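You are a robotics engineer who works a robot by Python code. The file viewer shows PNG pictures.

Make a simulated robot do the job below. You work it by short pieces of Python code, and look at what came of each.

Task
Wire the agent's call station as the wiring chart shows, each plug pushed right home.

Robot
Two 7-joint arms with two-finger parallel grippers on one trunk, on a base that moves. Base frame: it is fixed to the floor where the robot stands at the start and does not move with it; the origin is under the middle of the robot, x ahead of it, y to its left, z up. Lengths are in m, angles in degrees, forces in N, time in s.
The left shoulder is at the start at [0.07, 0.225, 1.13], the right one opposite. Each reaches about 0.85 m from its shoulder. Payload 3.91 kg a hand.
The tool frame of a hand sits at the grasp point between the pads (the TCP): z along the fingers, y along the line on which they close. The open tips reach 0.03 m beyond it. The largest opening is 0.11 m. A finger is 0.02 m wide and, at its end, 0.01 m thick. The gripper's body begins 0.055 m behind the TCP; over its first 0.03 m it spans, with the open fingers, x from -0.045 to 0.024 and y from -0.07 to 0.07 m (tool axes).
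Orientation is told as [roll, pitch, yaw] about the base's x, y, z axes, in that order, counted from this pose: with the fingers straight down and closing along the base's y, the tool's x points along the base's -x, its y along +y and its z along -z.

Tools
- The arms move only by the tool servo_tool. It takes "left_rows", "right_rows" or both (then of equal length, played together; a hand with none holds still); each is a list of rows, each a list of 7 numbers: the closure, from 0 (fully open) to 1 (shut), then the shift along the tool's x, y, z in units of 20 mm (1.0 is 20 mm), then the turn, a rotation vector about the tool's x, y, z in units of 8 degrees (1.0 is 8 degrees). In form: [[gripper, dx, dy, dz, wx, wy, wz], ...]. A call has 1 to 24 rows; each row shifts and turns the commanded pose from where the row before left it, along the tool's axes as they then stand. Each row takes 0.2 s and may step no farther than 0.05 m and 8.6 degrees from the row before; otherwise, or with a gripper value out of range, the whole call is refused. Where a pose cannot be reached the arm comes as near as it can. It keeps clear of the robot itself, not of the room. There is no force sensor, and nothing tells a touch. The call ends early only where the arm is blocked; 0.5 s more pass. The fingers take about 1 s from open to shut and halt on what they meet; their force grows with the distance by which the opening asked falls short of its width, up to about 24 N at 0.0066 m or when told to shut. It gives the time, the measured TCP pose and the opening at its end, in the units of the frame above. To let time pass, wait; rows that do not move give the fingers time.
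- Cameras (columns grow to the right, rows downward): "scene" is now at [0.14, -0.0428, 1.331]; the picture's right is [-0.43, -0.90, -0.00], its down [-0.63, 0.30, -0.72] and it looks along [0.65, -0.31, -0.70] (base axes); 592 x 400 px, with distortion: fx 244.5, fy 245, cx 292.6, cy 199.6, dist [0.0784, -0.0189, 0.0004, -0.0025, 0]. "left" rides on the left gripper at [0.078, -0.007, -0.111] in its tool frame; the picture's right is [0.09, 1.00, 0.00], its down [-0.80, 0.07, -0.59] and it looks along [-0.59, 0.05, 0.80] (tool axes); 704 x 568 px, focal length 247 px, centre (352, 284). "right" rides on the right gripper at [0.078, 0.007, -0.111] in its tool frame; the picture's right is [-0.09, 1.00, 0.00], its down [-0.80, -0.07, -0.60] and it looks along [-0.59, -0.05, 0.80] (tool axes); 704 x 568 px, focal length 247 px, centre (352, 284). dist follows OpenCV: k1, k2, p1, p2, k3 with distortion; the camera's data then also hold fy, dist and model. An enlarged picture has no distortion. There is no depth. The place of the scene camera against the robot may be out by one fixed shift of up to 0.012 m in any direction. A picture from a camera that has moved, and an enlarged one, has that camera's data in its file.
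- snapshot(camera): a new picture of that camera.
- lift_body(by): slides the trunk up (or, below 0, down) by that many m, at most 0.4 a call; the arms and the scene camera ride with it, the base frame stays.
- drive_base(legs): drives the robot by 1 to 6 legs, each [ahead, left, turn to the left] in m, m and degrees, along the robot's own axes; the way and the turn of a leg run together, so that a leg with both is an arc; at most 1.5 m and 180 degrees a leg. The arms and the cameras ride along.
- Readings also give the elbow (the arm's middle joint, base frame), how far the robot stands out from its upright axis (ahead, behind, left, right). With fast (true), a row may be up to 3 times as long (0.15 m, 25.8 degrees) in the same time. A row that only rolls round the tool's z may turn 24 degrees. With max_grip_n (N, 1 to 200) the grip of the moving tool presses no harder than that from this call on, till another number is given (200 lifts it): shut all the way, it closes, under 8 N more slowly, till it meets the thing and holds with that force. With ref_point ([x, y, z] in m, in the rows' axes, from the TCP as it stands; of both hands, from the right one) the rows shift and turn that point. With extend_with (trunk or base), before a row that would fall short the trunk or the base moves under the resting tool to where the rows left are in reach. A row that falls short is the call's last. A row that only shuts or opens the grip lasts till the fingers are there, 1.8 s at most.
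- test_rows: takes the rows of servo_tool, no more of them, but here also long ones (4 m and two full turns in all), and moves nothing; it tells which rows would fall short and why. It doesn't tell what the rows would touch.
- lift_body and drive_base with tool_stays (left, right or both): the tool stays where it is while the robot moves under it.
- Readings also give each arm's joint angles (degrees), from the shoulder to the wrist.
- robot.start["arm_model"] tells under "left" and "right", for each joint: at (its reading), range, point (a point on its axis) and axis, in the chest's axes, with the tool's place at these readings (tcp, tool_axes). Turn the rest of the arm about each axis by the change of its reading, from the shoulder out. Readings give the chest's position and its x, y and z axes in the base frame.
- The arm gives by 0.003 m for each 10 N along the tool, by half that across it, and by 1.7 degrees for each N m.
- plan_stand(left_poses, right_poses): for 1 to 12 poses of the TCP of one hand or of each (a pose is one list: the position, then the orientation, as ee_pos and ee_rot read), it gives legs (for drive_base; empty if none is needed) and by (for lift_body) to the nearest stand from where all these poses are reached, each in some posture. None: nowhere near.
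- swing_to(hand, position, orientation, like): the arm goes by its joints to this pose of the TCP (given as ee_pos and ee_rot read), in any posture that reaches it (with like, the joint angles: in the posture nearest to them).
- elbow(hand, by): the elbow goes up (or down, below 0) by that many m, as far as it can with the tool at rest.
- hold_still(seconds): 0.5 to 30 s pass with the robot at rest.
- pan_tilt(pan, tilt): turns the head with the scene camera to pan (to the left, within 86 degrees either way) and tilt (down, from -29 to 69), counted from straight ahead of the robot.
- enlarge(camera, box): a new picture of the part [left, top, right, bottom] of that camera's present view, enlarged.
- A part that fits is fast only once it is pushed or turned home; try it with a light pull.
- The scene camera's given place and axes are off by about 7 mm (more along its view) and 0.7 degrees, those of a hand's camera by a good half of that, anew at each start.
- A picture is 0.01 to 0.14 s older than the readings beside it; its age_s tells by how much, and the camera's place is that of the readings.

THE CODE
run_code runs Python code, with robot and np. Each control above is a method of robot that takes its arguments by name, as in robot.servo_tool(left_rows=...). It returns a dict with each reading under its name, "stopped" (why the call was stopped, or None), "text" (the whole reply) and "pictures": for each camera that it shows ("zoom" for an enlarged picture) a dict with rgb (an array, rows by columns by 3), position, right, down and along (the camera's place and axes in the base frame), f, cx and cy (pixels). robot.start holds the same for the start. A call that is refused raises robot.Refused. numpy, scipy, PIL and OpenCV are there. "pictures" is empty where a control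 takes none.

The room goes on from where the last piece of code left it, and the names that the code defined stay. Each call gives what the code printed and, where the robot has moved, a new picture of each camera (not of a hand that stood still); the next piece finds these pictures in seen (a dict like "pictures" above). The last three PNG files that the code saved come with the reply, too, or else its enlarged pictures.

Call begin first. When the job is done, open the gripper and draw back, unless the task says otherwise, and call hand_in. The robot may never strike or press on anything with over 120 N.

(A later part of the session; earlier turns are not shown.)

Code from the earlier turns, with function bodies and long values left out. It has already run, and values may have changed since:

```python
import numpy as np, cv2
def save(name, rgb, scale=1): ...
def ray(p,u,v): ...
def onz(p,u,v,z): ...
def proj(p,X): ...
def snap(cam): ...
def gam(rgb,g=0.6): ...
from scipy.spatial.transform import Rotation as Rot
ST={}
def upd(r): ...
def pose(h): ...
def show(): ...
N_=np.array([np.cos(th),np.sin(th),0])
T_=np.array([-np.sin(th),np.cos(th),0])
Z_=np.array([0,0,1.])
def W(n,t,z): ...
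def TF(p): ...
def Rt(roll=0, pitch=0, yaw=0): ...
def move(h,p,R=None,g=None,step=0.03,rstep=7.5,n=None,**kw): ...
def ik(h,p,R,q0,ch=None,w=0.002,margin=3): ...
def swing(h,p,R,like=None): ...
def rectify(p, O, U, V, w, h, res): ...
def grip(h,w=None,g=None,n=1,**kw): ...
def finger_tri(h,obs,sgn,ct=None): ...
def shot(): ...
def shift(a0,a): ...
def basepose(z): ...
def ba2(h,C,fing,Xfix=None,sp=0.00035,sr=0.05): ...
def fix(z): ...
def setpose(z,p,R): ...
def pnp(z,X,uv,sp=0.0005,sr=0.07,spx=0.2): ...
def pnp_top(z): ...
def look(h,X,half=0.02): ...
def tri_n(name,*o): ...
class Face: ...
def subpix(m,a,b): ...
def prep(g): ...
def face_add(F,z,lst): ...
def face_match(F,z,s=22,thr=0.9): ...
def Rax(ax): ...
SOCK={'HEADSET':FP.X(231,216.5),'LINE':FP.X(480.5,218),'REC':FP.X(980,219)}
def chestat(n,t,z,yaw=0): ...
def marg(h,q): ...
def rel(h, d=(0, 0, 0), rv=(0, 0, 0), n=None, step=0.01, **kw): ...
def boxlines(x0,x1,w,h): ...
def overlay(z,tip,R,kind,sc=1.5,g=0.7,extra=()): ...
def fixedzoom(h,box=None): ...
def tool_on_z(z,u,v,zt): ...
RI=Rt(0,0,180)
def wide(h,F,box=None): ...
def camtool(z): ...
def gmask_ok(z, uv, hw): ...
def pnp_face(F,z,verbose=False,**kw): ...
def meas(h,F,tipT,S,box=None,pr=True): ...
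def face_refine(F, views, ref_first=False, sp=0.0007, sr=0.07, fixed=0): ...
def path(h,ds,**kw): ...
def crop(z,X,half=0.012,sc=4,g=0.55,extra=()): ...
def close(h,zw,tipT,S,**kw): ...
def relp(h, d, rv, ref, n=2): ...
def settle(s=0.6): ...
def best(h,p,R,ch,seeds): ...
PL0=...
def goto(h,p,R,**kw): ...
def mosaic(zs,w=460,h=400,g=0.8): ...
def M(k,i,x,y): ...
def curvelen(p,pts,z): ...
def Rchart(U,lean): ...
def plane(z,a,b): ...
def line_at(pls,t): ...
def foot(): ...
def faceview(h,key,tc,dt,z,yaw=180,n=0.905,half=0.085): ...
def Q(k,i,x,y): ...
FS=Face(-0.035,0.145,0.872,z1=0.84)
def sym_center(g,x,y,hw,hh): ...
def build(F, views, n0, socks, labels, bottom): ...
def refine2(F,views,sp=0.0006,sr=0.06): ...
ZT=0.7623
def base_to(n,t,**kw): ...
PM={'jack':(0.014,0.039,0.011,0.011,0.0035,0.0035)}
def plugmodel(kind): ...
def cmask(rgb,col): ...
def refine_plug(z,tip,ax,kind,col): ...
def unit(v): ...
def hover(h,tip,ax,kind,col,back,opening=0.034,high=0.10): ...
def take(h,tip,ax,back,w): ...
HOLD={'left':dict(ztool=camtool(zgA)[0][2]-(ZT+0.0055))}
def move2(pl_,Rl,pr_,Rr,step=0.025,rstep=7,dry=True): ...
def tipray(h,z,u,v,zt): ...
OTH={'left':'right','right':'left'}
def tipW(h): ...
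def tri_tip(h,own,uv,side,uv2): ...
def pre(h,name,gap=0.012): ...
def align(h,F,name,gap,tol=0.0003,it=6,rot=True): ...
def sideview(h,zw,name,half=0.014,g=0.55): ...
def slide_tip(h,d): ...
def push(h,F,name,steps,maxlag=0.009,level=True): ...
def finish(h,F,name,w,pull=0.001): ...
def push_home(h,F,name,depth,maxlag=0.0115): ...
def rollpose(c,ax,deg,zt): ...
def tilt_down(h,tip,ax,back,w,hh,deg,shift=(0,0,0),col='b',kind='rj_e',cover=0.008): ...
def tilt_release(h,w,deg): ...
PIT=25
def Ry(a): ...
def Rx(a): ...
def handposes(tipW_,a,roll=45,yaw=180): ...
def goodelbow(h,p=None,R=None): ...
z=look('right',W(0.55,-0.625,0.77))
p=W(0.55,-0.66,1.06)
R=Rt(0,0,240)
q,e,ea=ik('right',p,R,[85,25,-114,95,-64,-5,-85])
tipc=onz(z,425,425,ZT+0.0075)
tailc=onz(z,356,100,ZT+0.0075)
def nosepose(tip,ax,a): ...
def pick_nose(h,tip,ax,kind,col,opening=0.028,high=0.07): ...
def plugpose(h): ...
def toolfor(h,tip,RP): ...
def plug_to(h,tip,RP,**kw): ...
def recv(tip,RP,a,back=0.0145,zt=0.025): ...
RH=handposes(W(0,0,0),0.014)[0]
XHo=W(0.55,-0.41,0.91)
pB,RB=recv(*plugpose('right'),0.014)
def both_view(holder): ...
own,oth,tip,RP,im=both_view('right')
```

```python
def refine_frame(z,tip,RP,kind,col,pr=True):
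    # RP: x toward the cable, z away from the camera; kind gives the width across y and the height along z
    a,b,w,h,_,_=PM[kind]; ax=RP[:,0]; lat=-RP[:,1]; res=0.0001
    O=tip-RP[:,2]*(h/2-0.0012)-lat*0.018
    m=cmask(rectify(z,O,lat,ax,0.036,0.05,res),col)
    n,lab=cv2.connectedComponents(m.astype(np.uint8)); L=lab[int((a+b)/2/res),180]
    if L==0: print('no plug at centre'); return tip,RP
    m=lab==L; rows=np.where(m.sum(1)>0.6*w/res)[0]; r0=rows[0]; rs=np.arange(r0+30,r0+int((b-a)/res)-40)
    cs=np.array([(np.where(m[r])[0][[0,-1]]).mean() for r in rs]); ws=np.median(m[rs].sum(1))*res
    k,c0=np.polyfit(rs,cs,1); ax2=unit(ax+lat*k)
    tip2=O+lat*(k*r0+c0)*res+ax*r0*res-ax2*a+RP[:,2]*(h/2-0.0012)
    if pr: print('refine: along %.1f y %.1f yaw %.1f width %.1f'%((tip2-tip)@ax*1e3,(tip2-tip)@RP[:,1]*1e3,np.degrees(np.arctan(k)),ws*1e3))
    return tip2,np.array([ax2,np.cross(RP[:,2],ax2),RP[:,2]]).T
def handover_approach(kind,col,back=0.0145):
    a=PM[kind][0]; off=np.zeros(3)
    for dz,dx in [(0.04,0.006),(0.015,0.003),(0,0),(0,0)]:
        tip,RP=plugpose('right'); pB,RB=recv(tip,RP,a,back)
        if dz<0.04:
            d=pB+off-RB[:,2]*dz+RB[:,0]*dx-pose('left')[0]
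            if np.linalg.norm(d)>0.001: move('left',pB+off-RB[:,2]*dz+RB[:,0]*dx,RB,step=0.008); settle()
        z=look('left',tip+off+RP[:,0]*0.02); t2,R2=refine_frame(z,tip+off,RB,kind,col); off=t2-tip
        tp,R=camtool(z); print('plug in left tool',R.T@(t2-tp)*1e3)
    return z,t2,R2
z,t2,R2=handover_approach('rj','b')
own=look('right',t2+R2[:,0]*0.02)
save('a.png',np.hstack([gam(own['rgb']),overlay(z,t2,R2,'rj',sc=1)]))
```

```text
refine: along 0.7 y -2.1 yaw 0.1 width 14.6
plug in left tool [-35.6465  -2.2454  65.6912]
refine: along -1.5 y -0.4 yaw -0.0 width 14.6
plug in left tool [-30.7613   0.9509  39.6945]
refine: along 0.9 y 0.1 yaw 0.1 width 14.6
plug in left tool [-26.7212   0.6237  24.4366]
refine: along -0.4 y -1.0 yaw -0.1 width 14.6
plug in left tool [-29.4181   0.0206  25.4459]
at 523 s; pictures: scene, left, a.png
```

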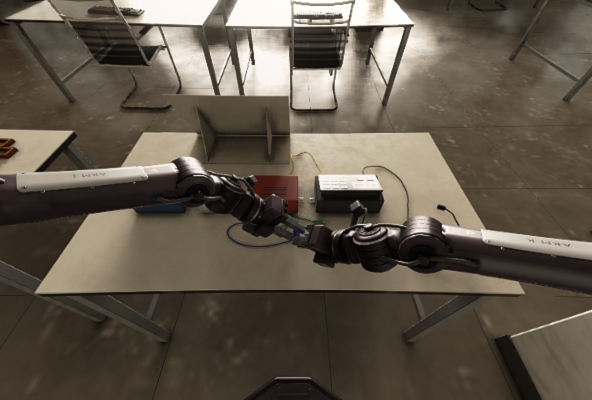

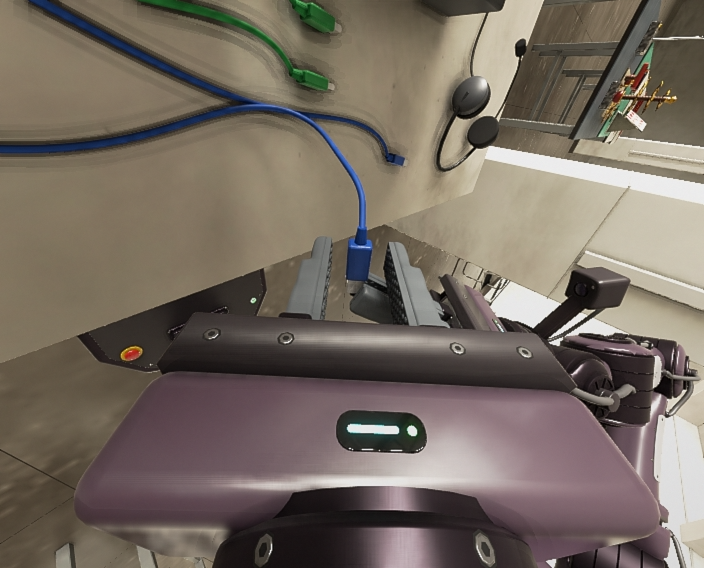

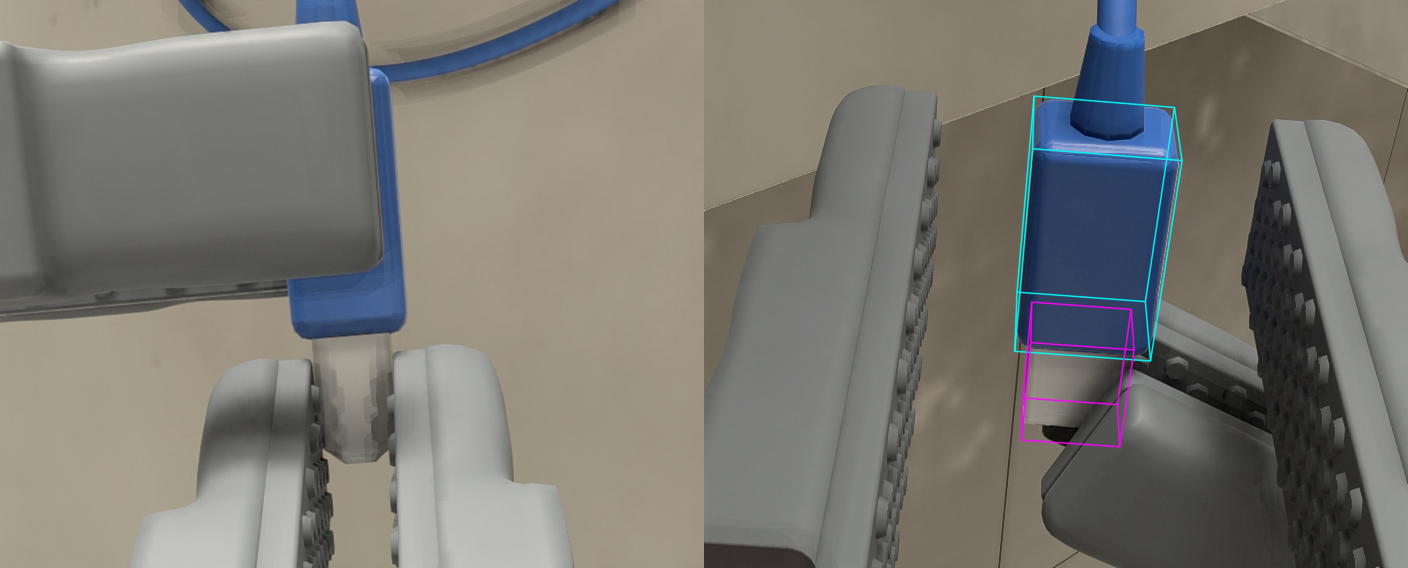

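```python
def handover_close(kind,col,deeper=0.0):
    a,b,w,hh,w2,h2=PM[kind]
    if deeper: rel('left',pose('left')[1][:,2]*deeper,n=2); settle()
    grip('left',w+0.005); wd=grip('left',g=1.0); settle(); wd=ST['left_gripper_width']; print('left width',wd)
    if not (w-0.0035<wd<w+0.001): print('bad grip'); return None
    grip('right',0.016); grip('right',0.03); p,R=pose('right'); move('right',p-R[:,2]*0.06,R,step=0.012); settle()
    z=fixedzoom('left'); tp,R=camtool(z); t2,R2=refine_frame(z,tp+R@np.array([-(a+0.0145),0,0.026]),R,kind,col)
    HOLD['left']=dict(tip=R.T@(t2-tp),R=np.eye(3),kind=kind); print(HOLD['left']['tip'],ST['left_gripper_width'])
    return z
z=handover_close('rj','b',0.0015)
own,oth,tip,RP,im=both_view('left'); save('a.png',im)
```

```text
left width 0.0138
refine: along -2.7 y 1.4 yaw 1.4 width 13.8
[-0.0312  0.0014  0.026 ] 0.0138
at 531 s; pictures: scene, right, left, a.png
```

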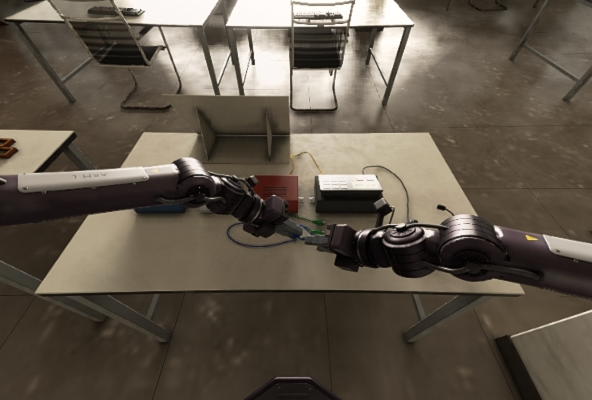

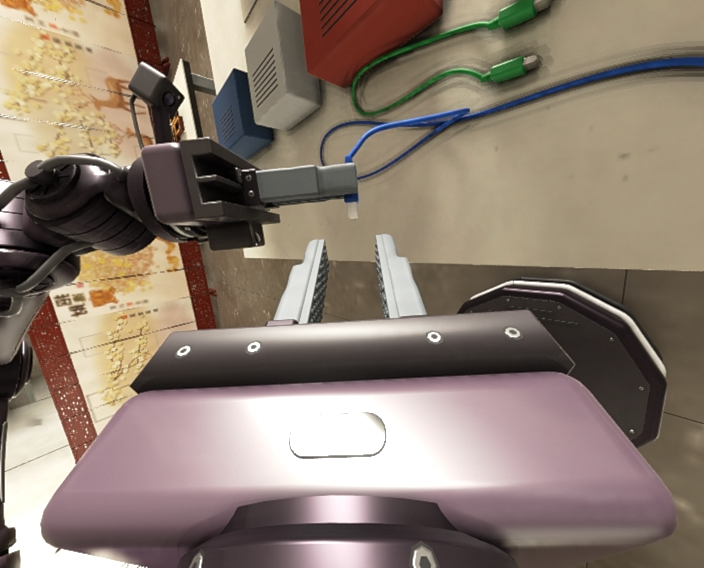

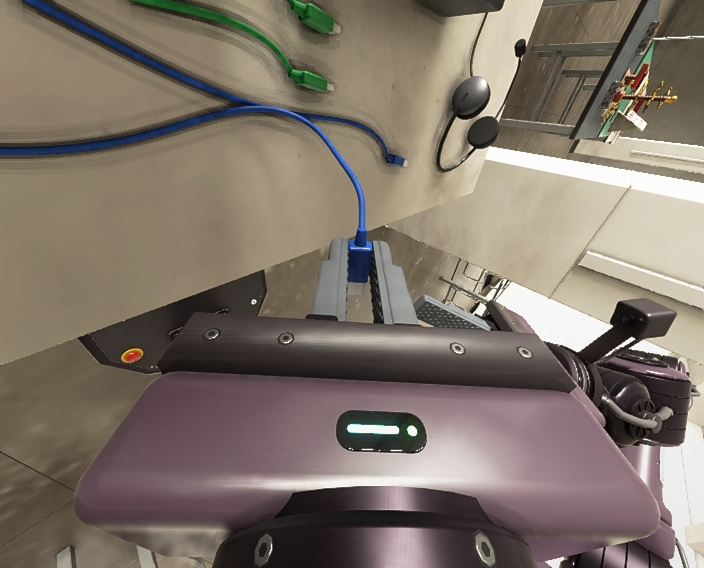

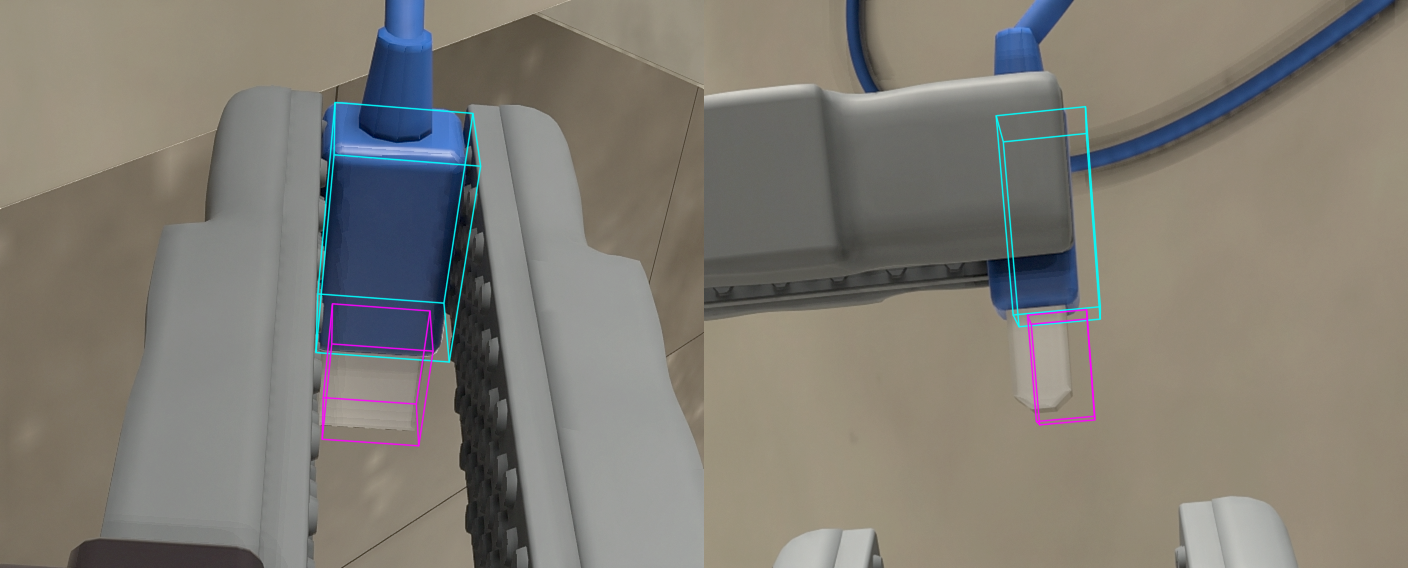

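```python
PM['rj']=(0.0132,0.0382,0.015,0.0117,0.0115,0.008); PM['rj_e']=(0.0132,0.0382,0.0117,0.015,0.008,0.0115)
def tip_from_edge(h,z,uvL,uvR,zt,edge_dz):
    # the nose's visible end edge, edge_dz above the axis (toward the hand)
    A_=tool_on_z(z,*uvL,zt-edge_dz); B_=tool_on_z(z,*uvR,zt-edge_dz); X=(A_+B_)/2; X[2]=zt; print(X,'width',np.linalg.norm(A_-B_)); return X
HOLD['left']['tip']=tip_from_edge('left',own,(320,424),(416,430),0.0243,0.002)
p,R=pose('right'); goto('right',p-T_*0.08+Z_*0.02,Rt(0,0,200)@Ry(15),step=0.02)
goto('left',W(0.57,-0.25,0.93),RI,step=0.02)
base_to(0.10,-0.47); goto('left',W(0.57,-0.20,0.93),RI,step=0.02)
goto('right',W(0.585,-0.66,0.89),Rt(0,0,255)@Ry(10)); print(ST['right_joint angles'],ST['left_joint angles'])
z=look('right',PL0['b1']); zl=fixedzoom('left'); tp,R=camtool(zl)
save('a.png',np.hstack([gam(z['rgb']),overlay(zl,tp+R@HOLD['left']['tip'],R,'rj',sc=1)]))
```

```text
[-0.0292  0.0009  0.0243] width 0.011366950608780003
base [ 0.1017 -0.4662] -10.7
move err right [ 0.0014 -0.0013 -0.0011] 0.35
[90.0, 47.4, -109.8, 99.0, -61.1, 0.8, -114.2] [106.9, 51.1, -124.2, 102.7, -67.5, 5.8, -40.1]
at 544 s; pictures: scene, right, left, a.png
```

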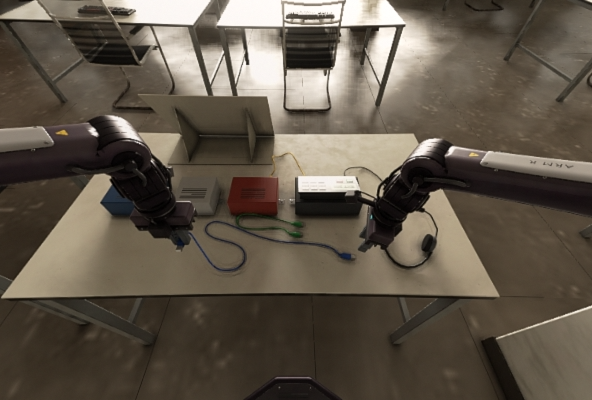

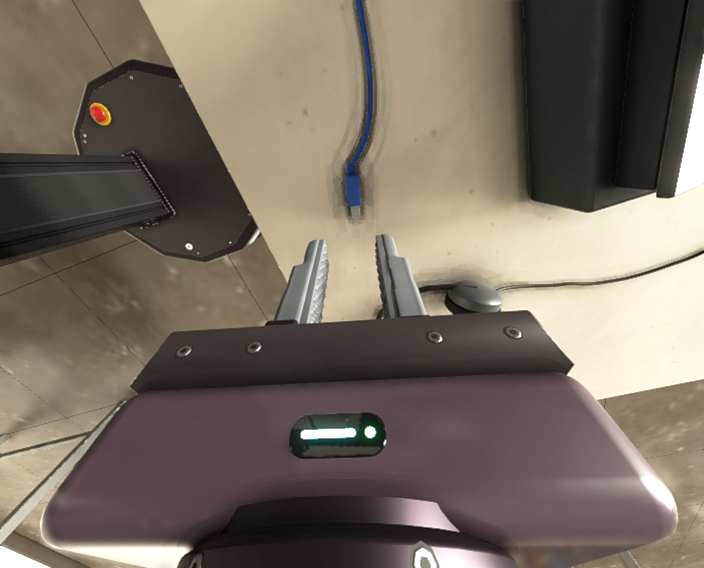

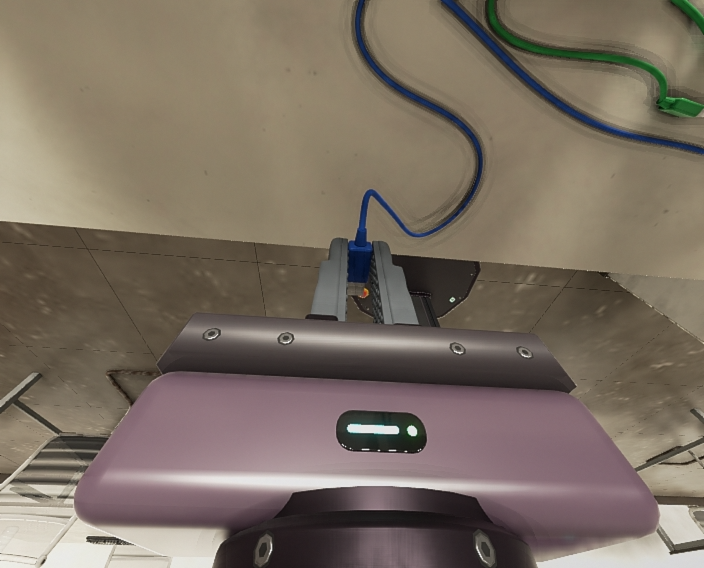

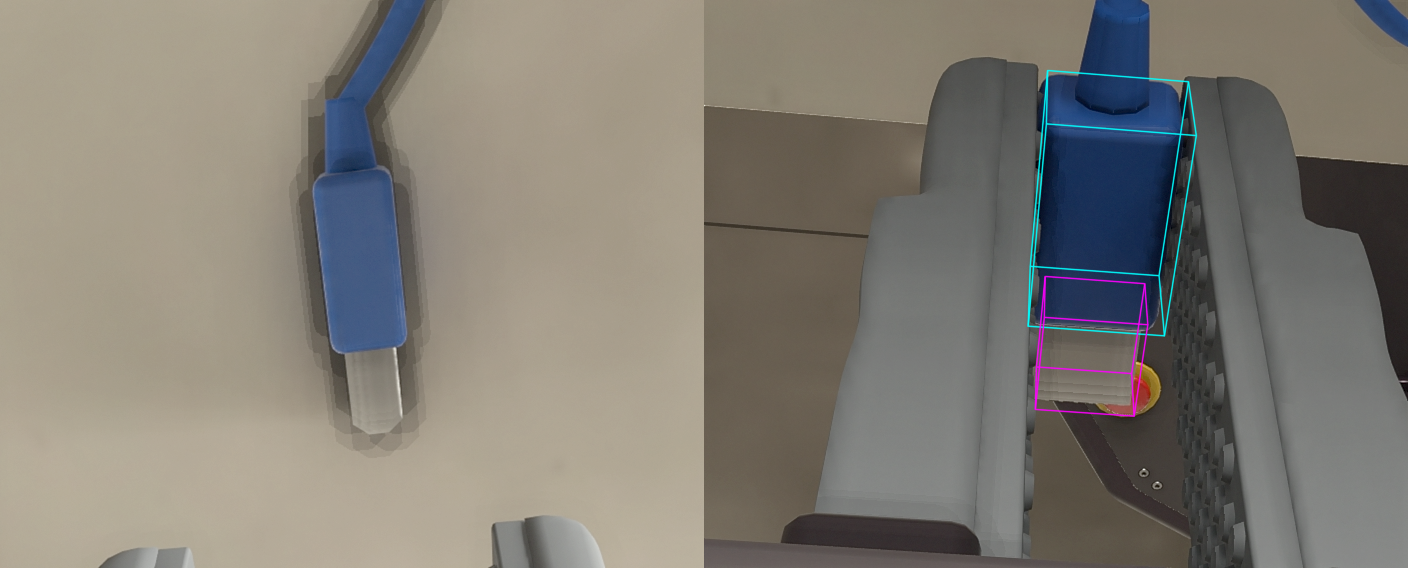

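```python
tipc=onz(z,378,429,ZT+0.0075); tailc=onz(z,345,103,ZT+0.0075)
im=pick_nose('right',tipc,tailc-tipc,'rj_e','b'); save('a.png',im)
plug_to('right',W(0.56,-0.65,0.88),Rt(0,0,225),step=0.02)
base_to(0.10,-0.30,tool_stays='both'); print(ST['right_joint angles'],ST['left_joint angles'])
move2(W(0.56,0.07,0.98),Rt(0,0,170),*toolfor('right',W(0.55,-0.65,0.955),Rt(0,0,200)),step=0.02); print(ST['right_joint angles'],ST['left_joint angles'])
upd(robot.lift_body(by=0.14)); settle(1)
```

```text
move err right [-0.002   0.0011 -0.0016] 0.25
refine: along 0.0 lat 0.8 yaw 0.6 width 11.7
refine: along 0.2 lat -0.2 yaw -0.1 width 11.6
at [-0.1889 -0.5187 -0.3272]
refine: along 0.1 lat 0.4 yaw 0.2 width 11.7
width 0.0069 [-0.0018  0.0004  0.0282] [  0.3985 -25.0072  -0.4496]
move err right [-0.0012 -0.0015  0.0008] 0.38
base [ 0.1048 -0.3037] -10.7
[81.0, 84.8, -101.5, 108.0, -47.4, 2.9, -113.7] [100.5, 26.6, -115.3, 98.3, -68.5, 6.5, -19.0]
[86.3, 91.0, -93.5, 122.4, -59.0, -8.8, -81.2] [116.9, 65.0, -126.8, 100.1, -76.2, 8.8, -67.5]
at 570 s; pictures: scene, right, left, a.png
```

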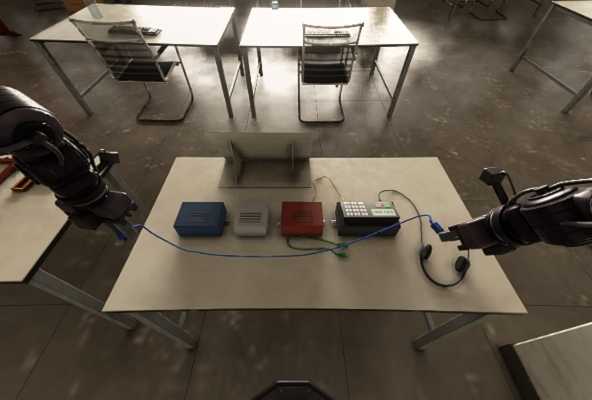

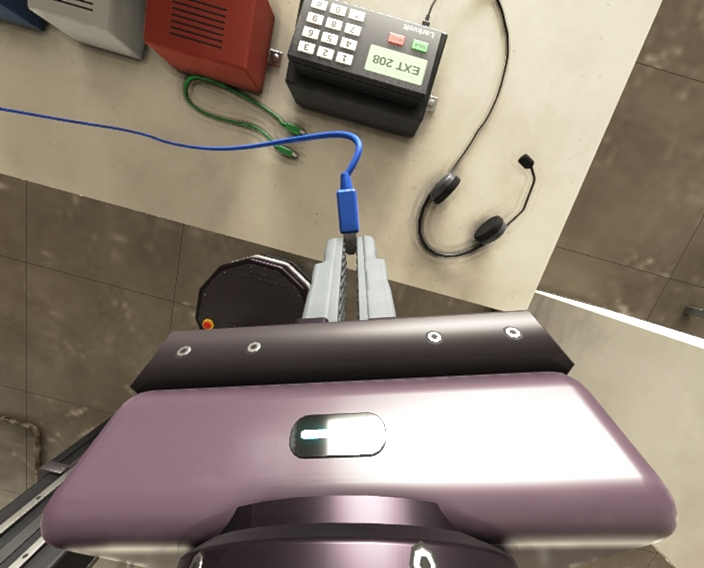

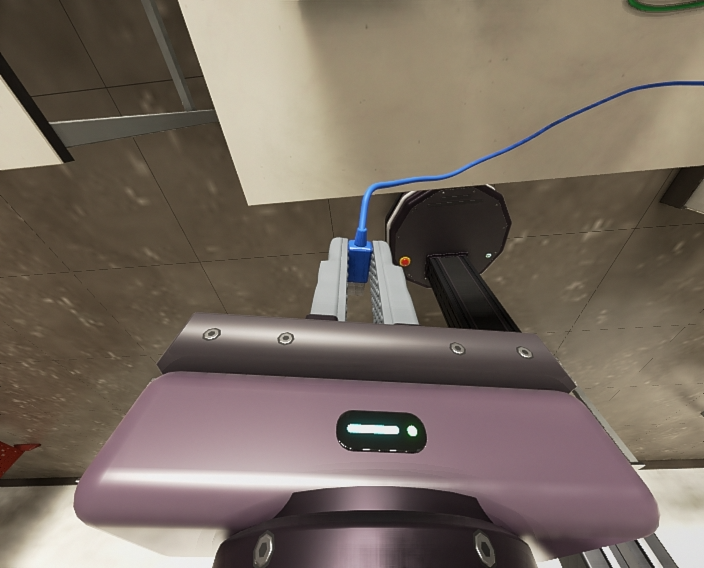

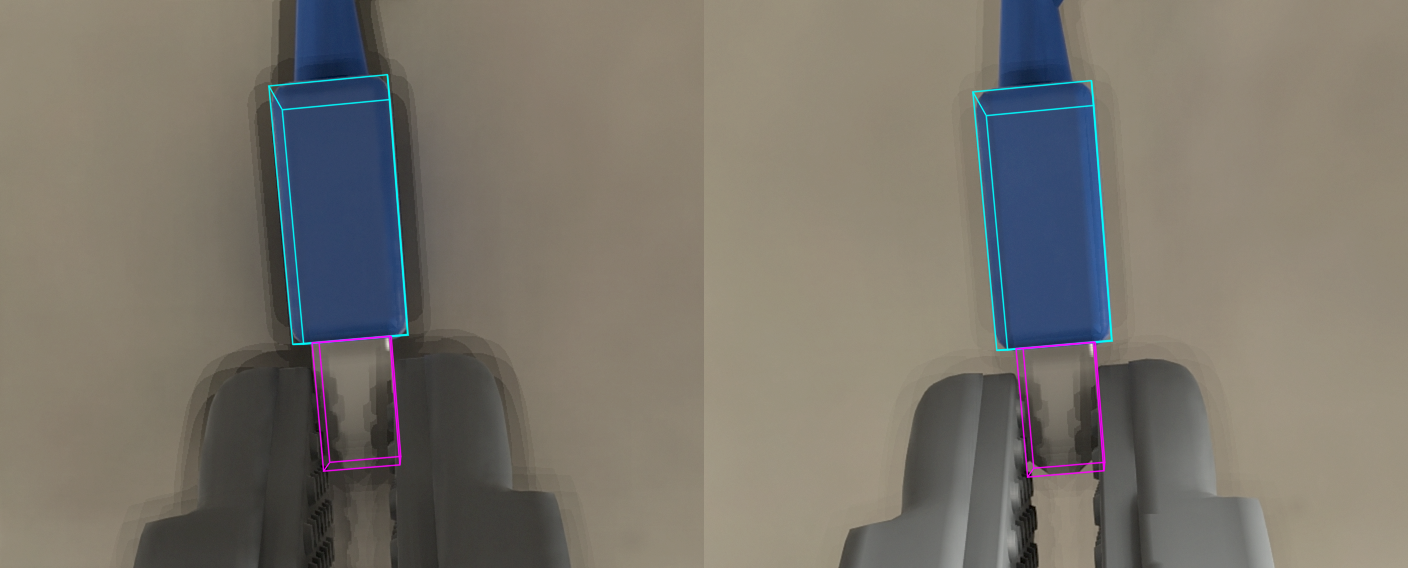

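```python
ps=snap('scene'); pl=fixedzoom('left',[0,0,704,568])
ys,xs=np.where(cmask(pl['rgb'],'b')&(np.arange(568)[:,None]<200))
def cross(ps,u,v,pl,xs,ys):
    o,d=ray(ps,u,v); best_=None
    for s in np.arange(0.3,1.0,0.003):
        X=o+d*s; q=proj(pl,X)[0]; e=np.hypot(xs-q[0],ys-q[1]).min()
        if best_ is None or e<best_[0]: best_=(e,TF(X))
    return best_
lows=[cross(ps,u,v,pl,xs,ys) for u,v in [(200,252),(240,255),(270,257)]]; print(lows)
if min(l[1][2] for l in lows)>0.85:
    base_to(0.41,-0.29); settle(1); show()
```

```text
[(np.float64(0.25597089069321133), array([ 0.5779, -0.0456,  0.9595])), (np.float64(0.43628446762264844), array([ 0.5964, -0.1445,  0.9025])), (np.float64(0.2655647840244731), array([ 0.6139, -0.2311,  0.8529]))]
base [ 0.4027 -0.2911] -10.7
time_s 575.1
left_ee_pos [0.864, -0.0761, 1.1196]
left_ee_rot [0.0, -0.1, 159.1]
left_gripper_width 0.0138
left_joint angles [117.3, 64.9, -127.5, 100.3, -75.8, 8.9, -67.3]
left_elbow [0.6346, 0.0844, 1.4503]
right_ee_pos [0.7114, -0.7812, 1.1219]
right_ee_rot [0.4, 25.1, -171.0]
right_gripper_width 0.0069
right_joint angles [85.4, 91.0, -92.6, 122.5, -59.0, -8.8, -81.2]
right_elbow [0.3252, -0.8909, 1.3914]
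robot x, y, heading [0.3423, -0.3603, -10.7]
stands out [0.562, 0.265, 0.565, 0.591]
chest position [0.3467, -0.3593, 1.3964]
trunk travel left (down, up) [-0.891, 0.049]
at 575 s; pictures: scene, right, left, 1127_zoom.png
```

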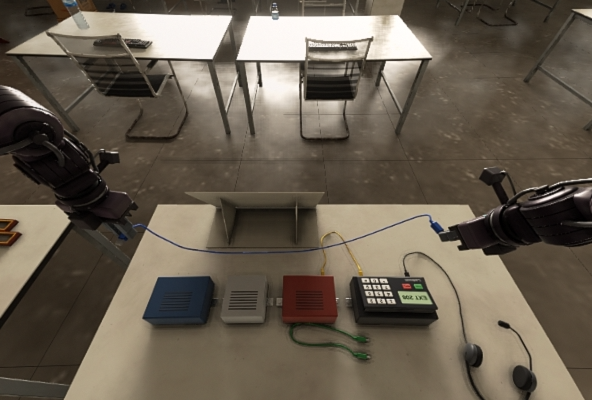

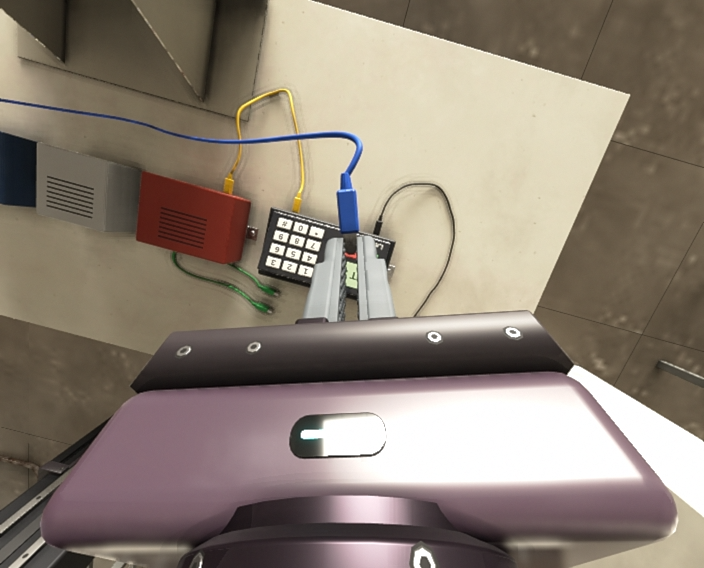

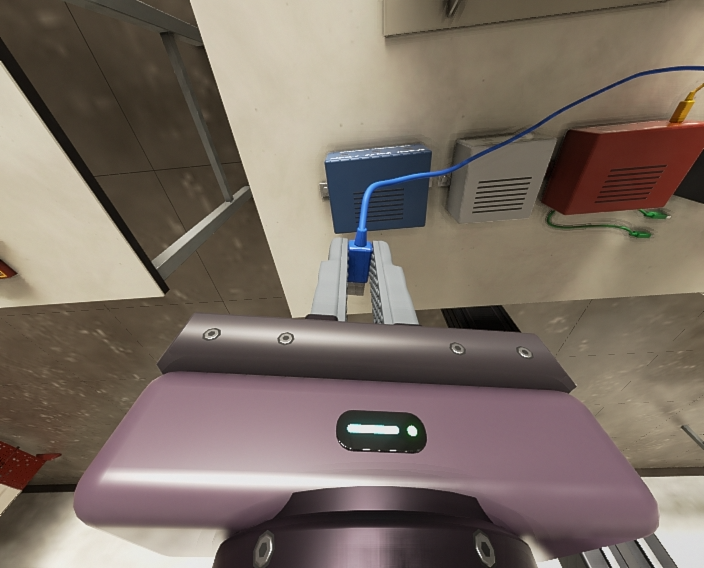

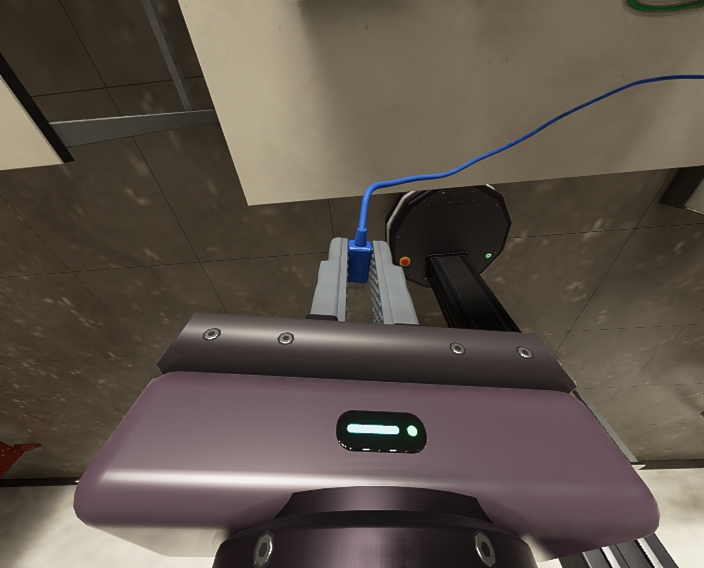

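```python
move2(W(0.915,0.085,1.12),Rt(0,0,175),*toolfor('right',W(0.915,-0.64,1.095),Rt(0,0,195)),step=0.015)
upd(robot.lift_body(by=-0.14)); settle()
move2(W(0.92,0.075,0.90),RI,*toolfor('right',W(0.92,-0.62,0.90),Rt(0,0,195)),step=0.012)
pL=pre('left','SALES')
goto('left',pL+N_*0.005+Z_*0.03,RI,step=0.012); goto('left',pL,RI,step=0.01)
print(ST['right_joint angles'],ST['left_joint angles'])
e,zw=align('left',FS,'SALES',0.004,it=5)
save('a.png',np.hstack([zw['rgb'][:440],close('left',zw,HOLD['left']['tip'],SOCK['SALES'],half=0.016)]))
```

```text
move err left [-0.0006  0.0026  0.0019] 0.32
[78.3, 75.0, -94.3, 107.6, -51.4, -14.4, -77.4] [89.5, 46.0, -125.9, 77.3, -54.3, 7.0, -55.9]
few feats 4 1
tip-sock mm [13.62 -0.9  -2.21] rot(n,t,z) [0.14 0.11 0.24] read [0.9181 0.0514 0.8178] [0]
tip-sock mm [4.86 1.33 0.2 ] rot(n,t,z) [0.14 0.1  0.26] read [0.91   0.0537 0.8204] (2, 0.04, array([-0.33, -0.23, -0.07]))
tip-sock mm [ 4.43 -0.3   0.4 ] rot(n,t,z) [0.09 0.14 0.26] read [0.9096 0.052  0.8207] (2, 0.06, array([-0.26, -0.04, -0.56]))
tip-sock mm [ 3.45 -0.51 -0.74] rot(n,t,z) [-0.21 -0.31 -0.23] read [0.9081 0.0506 0.8188] (2, 0.02, array([-0.18,  0.73,  0.11]))
tip-sock mm [ 3.55  0.07 -0.05] rot(n,t,z) [-0.21  0.3  -0.27] read [0.9083 0.0505 0.8193] (2, 0.02, array([-0.13,  0.61,  0.56]))
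at 595 s; pictures: scene, right, left, a.png
```

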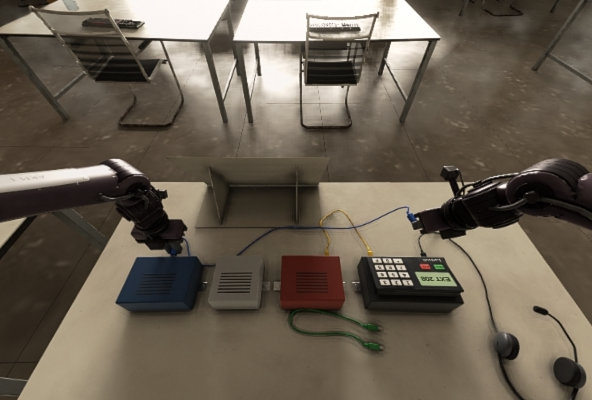

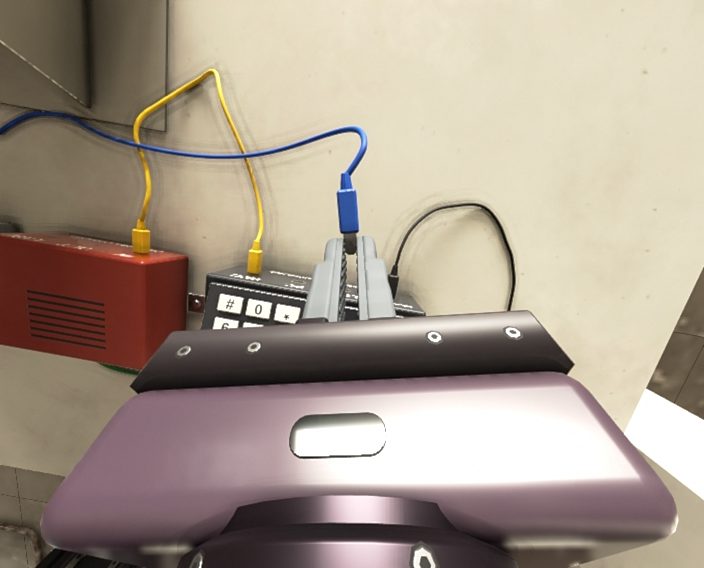

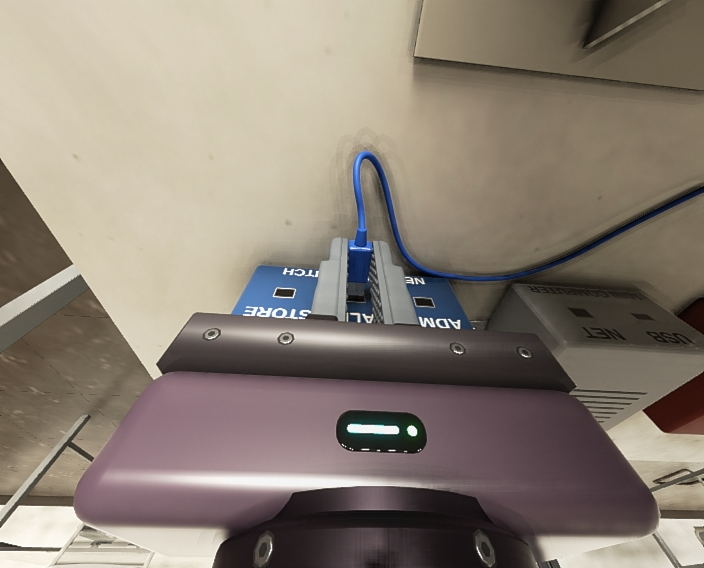

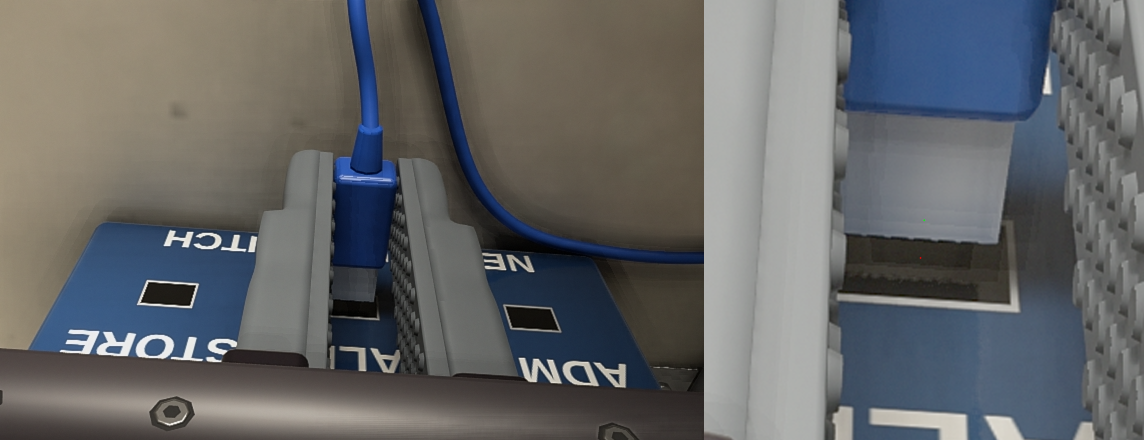

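```python
e,zw=push('left',FS,'SALES',[0.002,0.002,0.002,0.002],maxlag=0.002)
save('a.png',np.hstack([zw['rgb'][:440],close('left',zw,HOLD['left']['tip'],SOCK['SALES'],half=0.016)]))
```

```text
cmd 1.5 tip [ 2.87 -0.1   0.5 ] lag 1.3 rot [-0.22  0.27 -0.24] w 0.0138 (3, 0.02)
cmd -0.5 tip [ 0.94 -0.26  0.76] lag 1.4 rot [-0.24  0.25 -0.23] w 0.0138 (4, 0.02)
cmd -2.5 tip [-1.7  -0.31 -0.02] lag 0.7 rot [-0.26  0.21 -0.22] w 0.0138 (4, 0.02)
cmd -4.5 tip [-2.9  -0.67  0.04] lag 1.5 rot [-0.28  0.13 -0.2 ] w 0.0138 (4, 0.03)
at 600 s; pictures: scene, left, a.png
```

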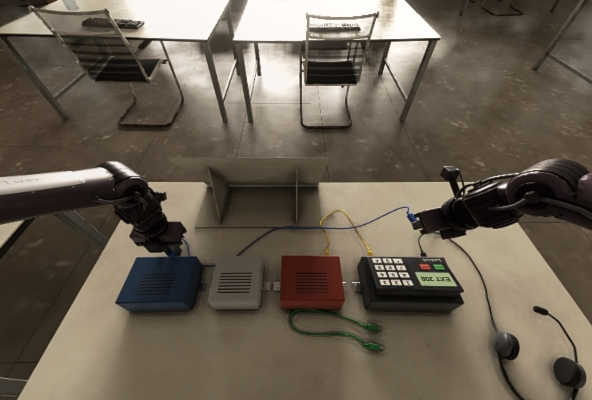

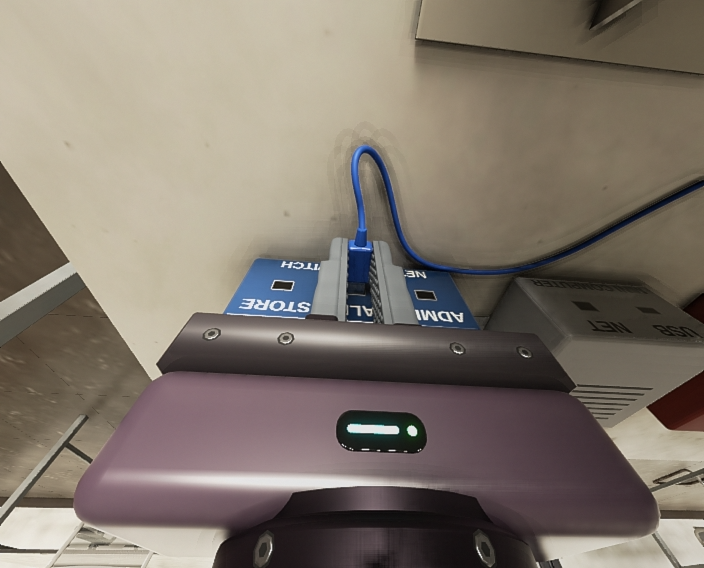

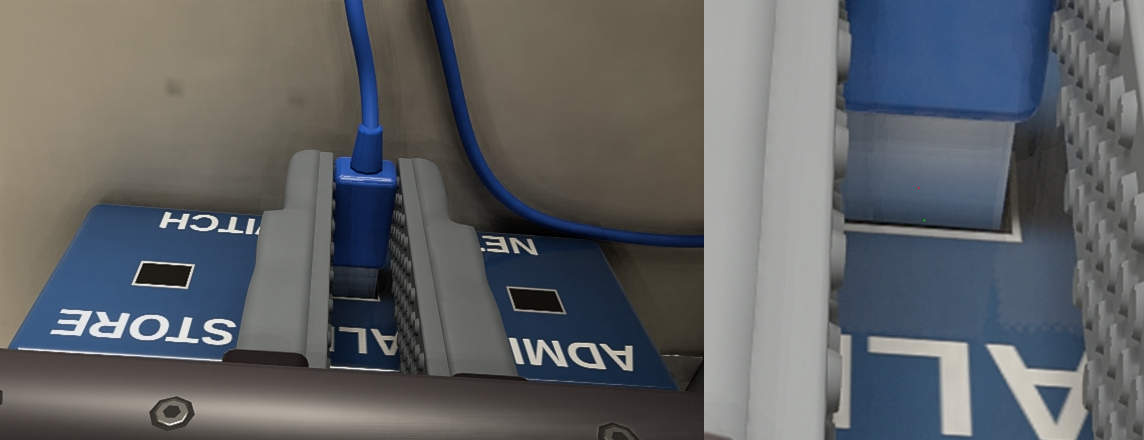

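```python
rel('left',-T_*0.0003-Z_*0.0002,n=2)
e,zw=push_home('left',FS,'SALES',0.013)
save('a.png',np.hstack([zw['rgb'][:440],close('left',zw,HOLD['left']['tip']+[0.015,0,0],SOCK['SALES'],half=0.02)]))
```

```text
cmd -7.5 tip [-5.58 -0.64  0.03] lag 1.9 rot [-0.3  -0.01 -0.23] w 0.0138 (5, 0.03)
cmd -10.5 tip [-6.84 -0.61  0.02] lag 3.6 rot [-0.32 -0.26 -0.17] w 0.0138 (7, 0.03)
cmd -12.3 tip [-7.68 -0.63  0.04] lag 4.6 rot [ 0.1  -0.09 -0.09] w 0.0138 (7, 0.03)
cmd -14.1 tip [-8.32 -0.62  0.01] lag 5.7 rot [ 0.07 -0.27 -0.07] w 0.0138 (7, 0.05)
cmd -15.9 tip [-8.83 -0.69  0.04] lag 7.0 rot [0.05 0.2  0.05] w 0.0138 (7, 0.03)
cmd -17.7 tip [-12.14  -0.78   0.11] lag 5.5 rot [0.04 0.45 0.04] w 0.0138 (9, 0.04)
cmd -19.5 tip [-12.97  -0.69   0.09] lag 6.5 rot [-0.03  0.27  0.05] w 0.0138 (9, 0.04)
cmd -21.3 tip [-13.03  -0.68   0.1 ] lag 8.2 rot [-0.08  0.07  0.04] w 0.0138 (9, 0.03)
at 611 s; pictures: scene, left, a.png
```

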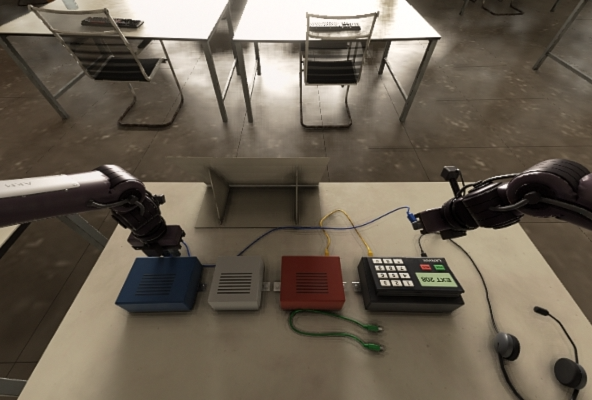

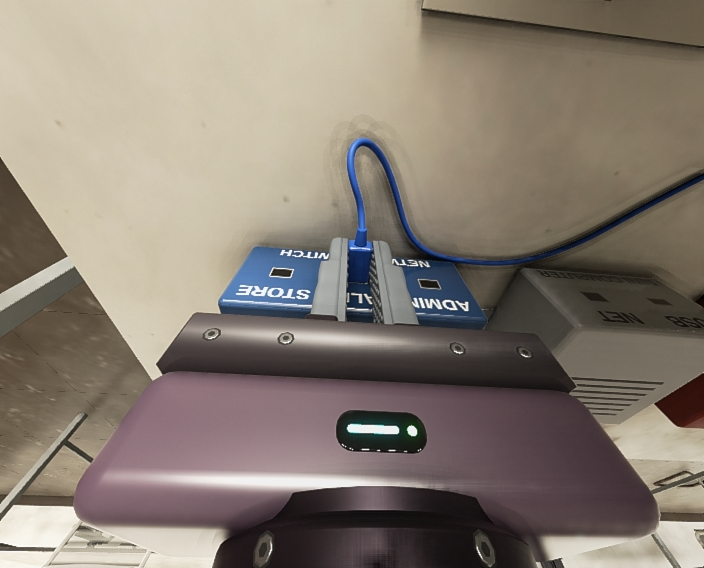

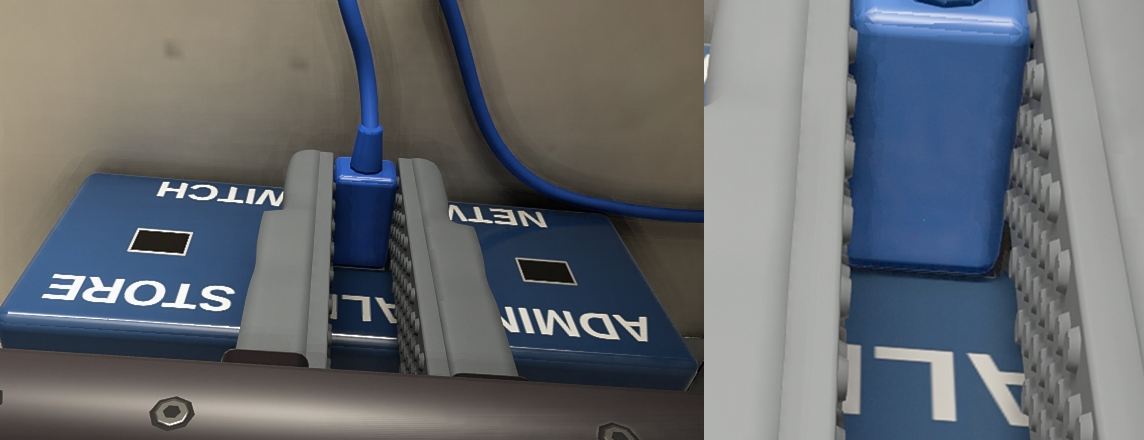

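```python
if finish('left',FS,'SALES',0.015):
    goto('left',W(0.86,0.0,0.95),RI); z=look('left',SOCK['SALES']+N_*0.02,0.03); save('b.png',gam(z['rgb']))
    goto('left',W(0.85,-0.22,0.98),RI)
    plug_to('right',W(0.87,-0.60,0.93),Rt(0,0,185),step=0.015)
    base_to(0.41,-0.56,tool_stays='both')
    XHo=W(0.865,-0.575,0.93)
    plug_to('right',XHo,RH,step=0.015); print(ST['right_joint angles'],ST['left_joint angles'])
    grip('left',0.034)
    pB,RB=recv(*plugpose('right'),0.0132)
    goto('left',pB-RB[:,2]*0.10+RB[:,0]*0.01,RB); goto('left',pB-RB[:,2]*0.04+RB[:,0]*0.006,RB,step=0.02); print(ST['left_joint angles'])
    own,oth,tip,RP,im=both_view('right'); save('a.png',im)
```

```text
tip-sock mm [-13.03  -0.68   0.09] rot(n,t,z) [-0.21  0.1   0.07] read [0.8915 0.0512 0.8201] (9, 0.04, array([-0.26,  0.59,  0.31]))
tip-sock mm [-13.    -0.66   0.11] rot(n,t,z) [-0.31  0.48  0.06] read [0.8917 0.0512 0.8199] (9, 0.02, array([-0.36,  0.28, -0.17]))
tip-sock mm [-12.98  -0.66   0.1 ] rot(n,t,z) [-0.28  0.19  0.08] read [0.8916 0.0512 0.8201] (9, 0.04, array([0.17, 0.38, 0.06]))
move err right [-0.0003  0.0021 -0.0002] 0.21
base [ 0.4082 -0.5577] -10.6
move err right [-0.0005 -0.0012  0.0025] 0.35
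[63.0, 58.0, -91.3, 122.5, -22.6, -19.4, -39.1] [116.7, 64.6, -126.9, 108.0, -74.7, 6.5, -48.9]
move err left [-0.0013 -0.0004 -0.0023] 0.24
[91.6, 44.4, -108.5, 101.9, -33.7, 20.6, -26.7]
at 640 s; pictures: scene, right, left, b.png, a.png
```

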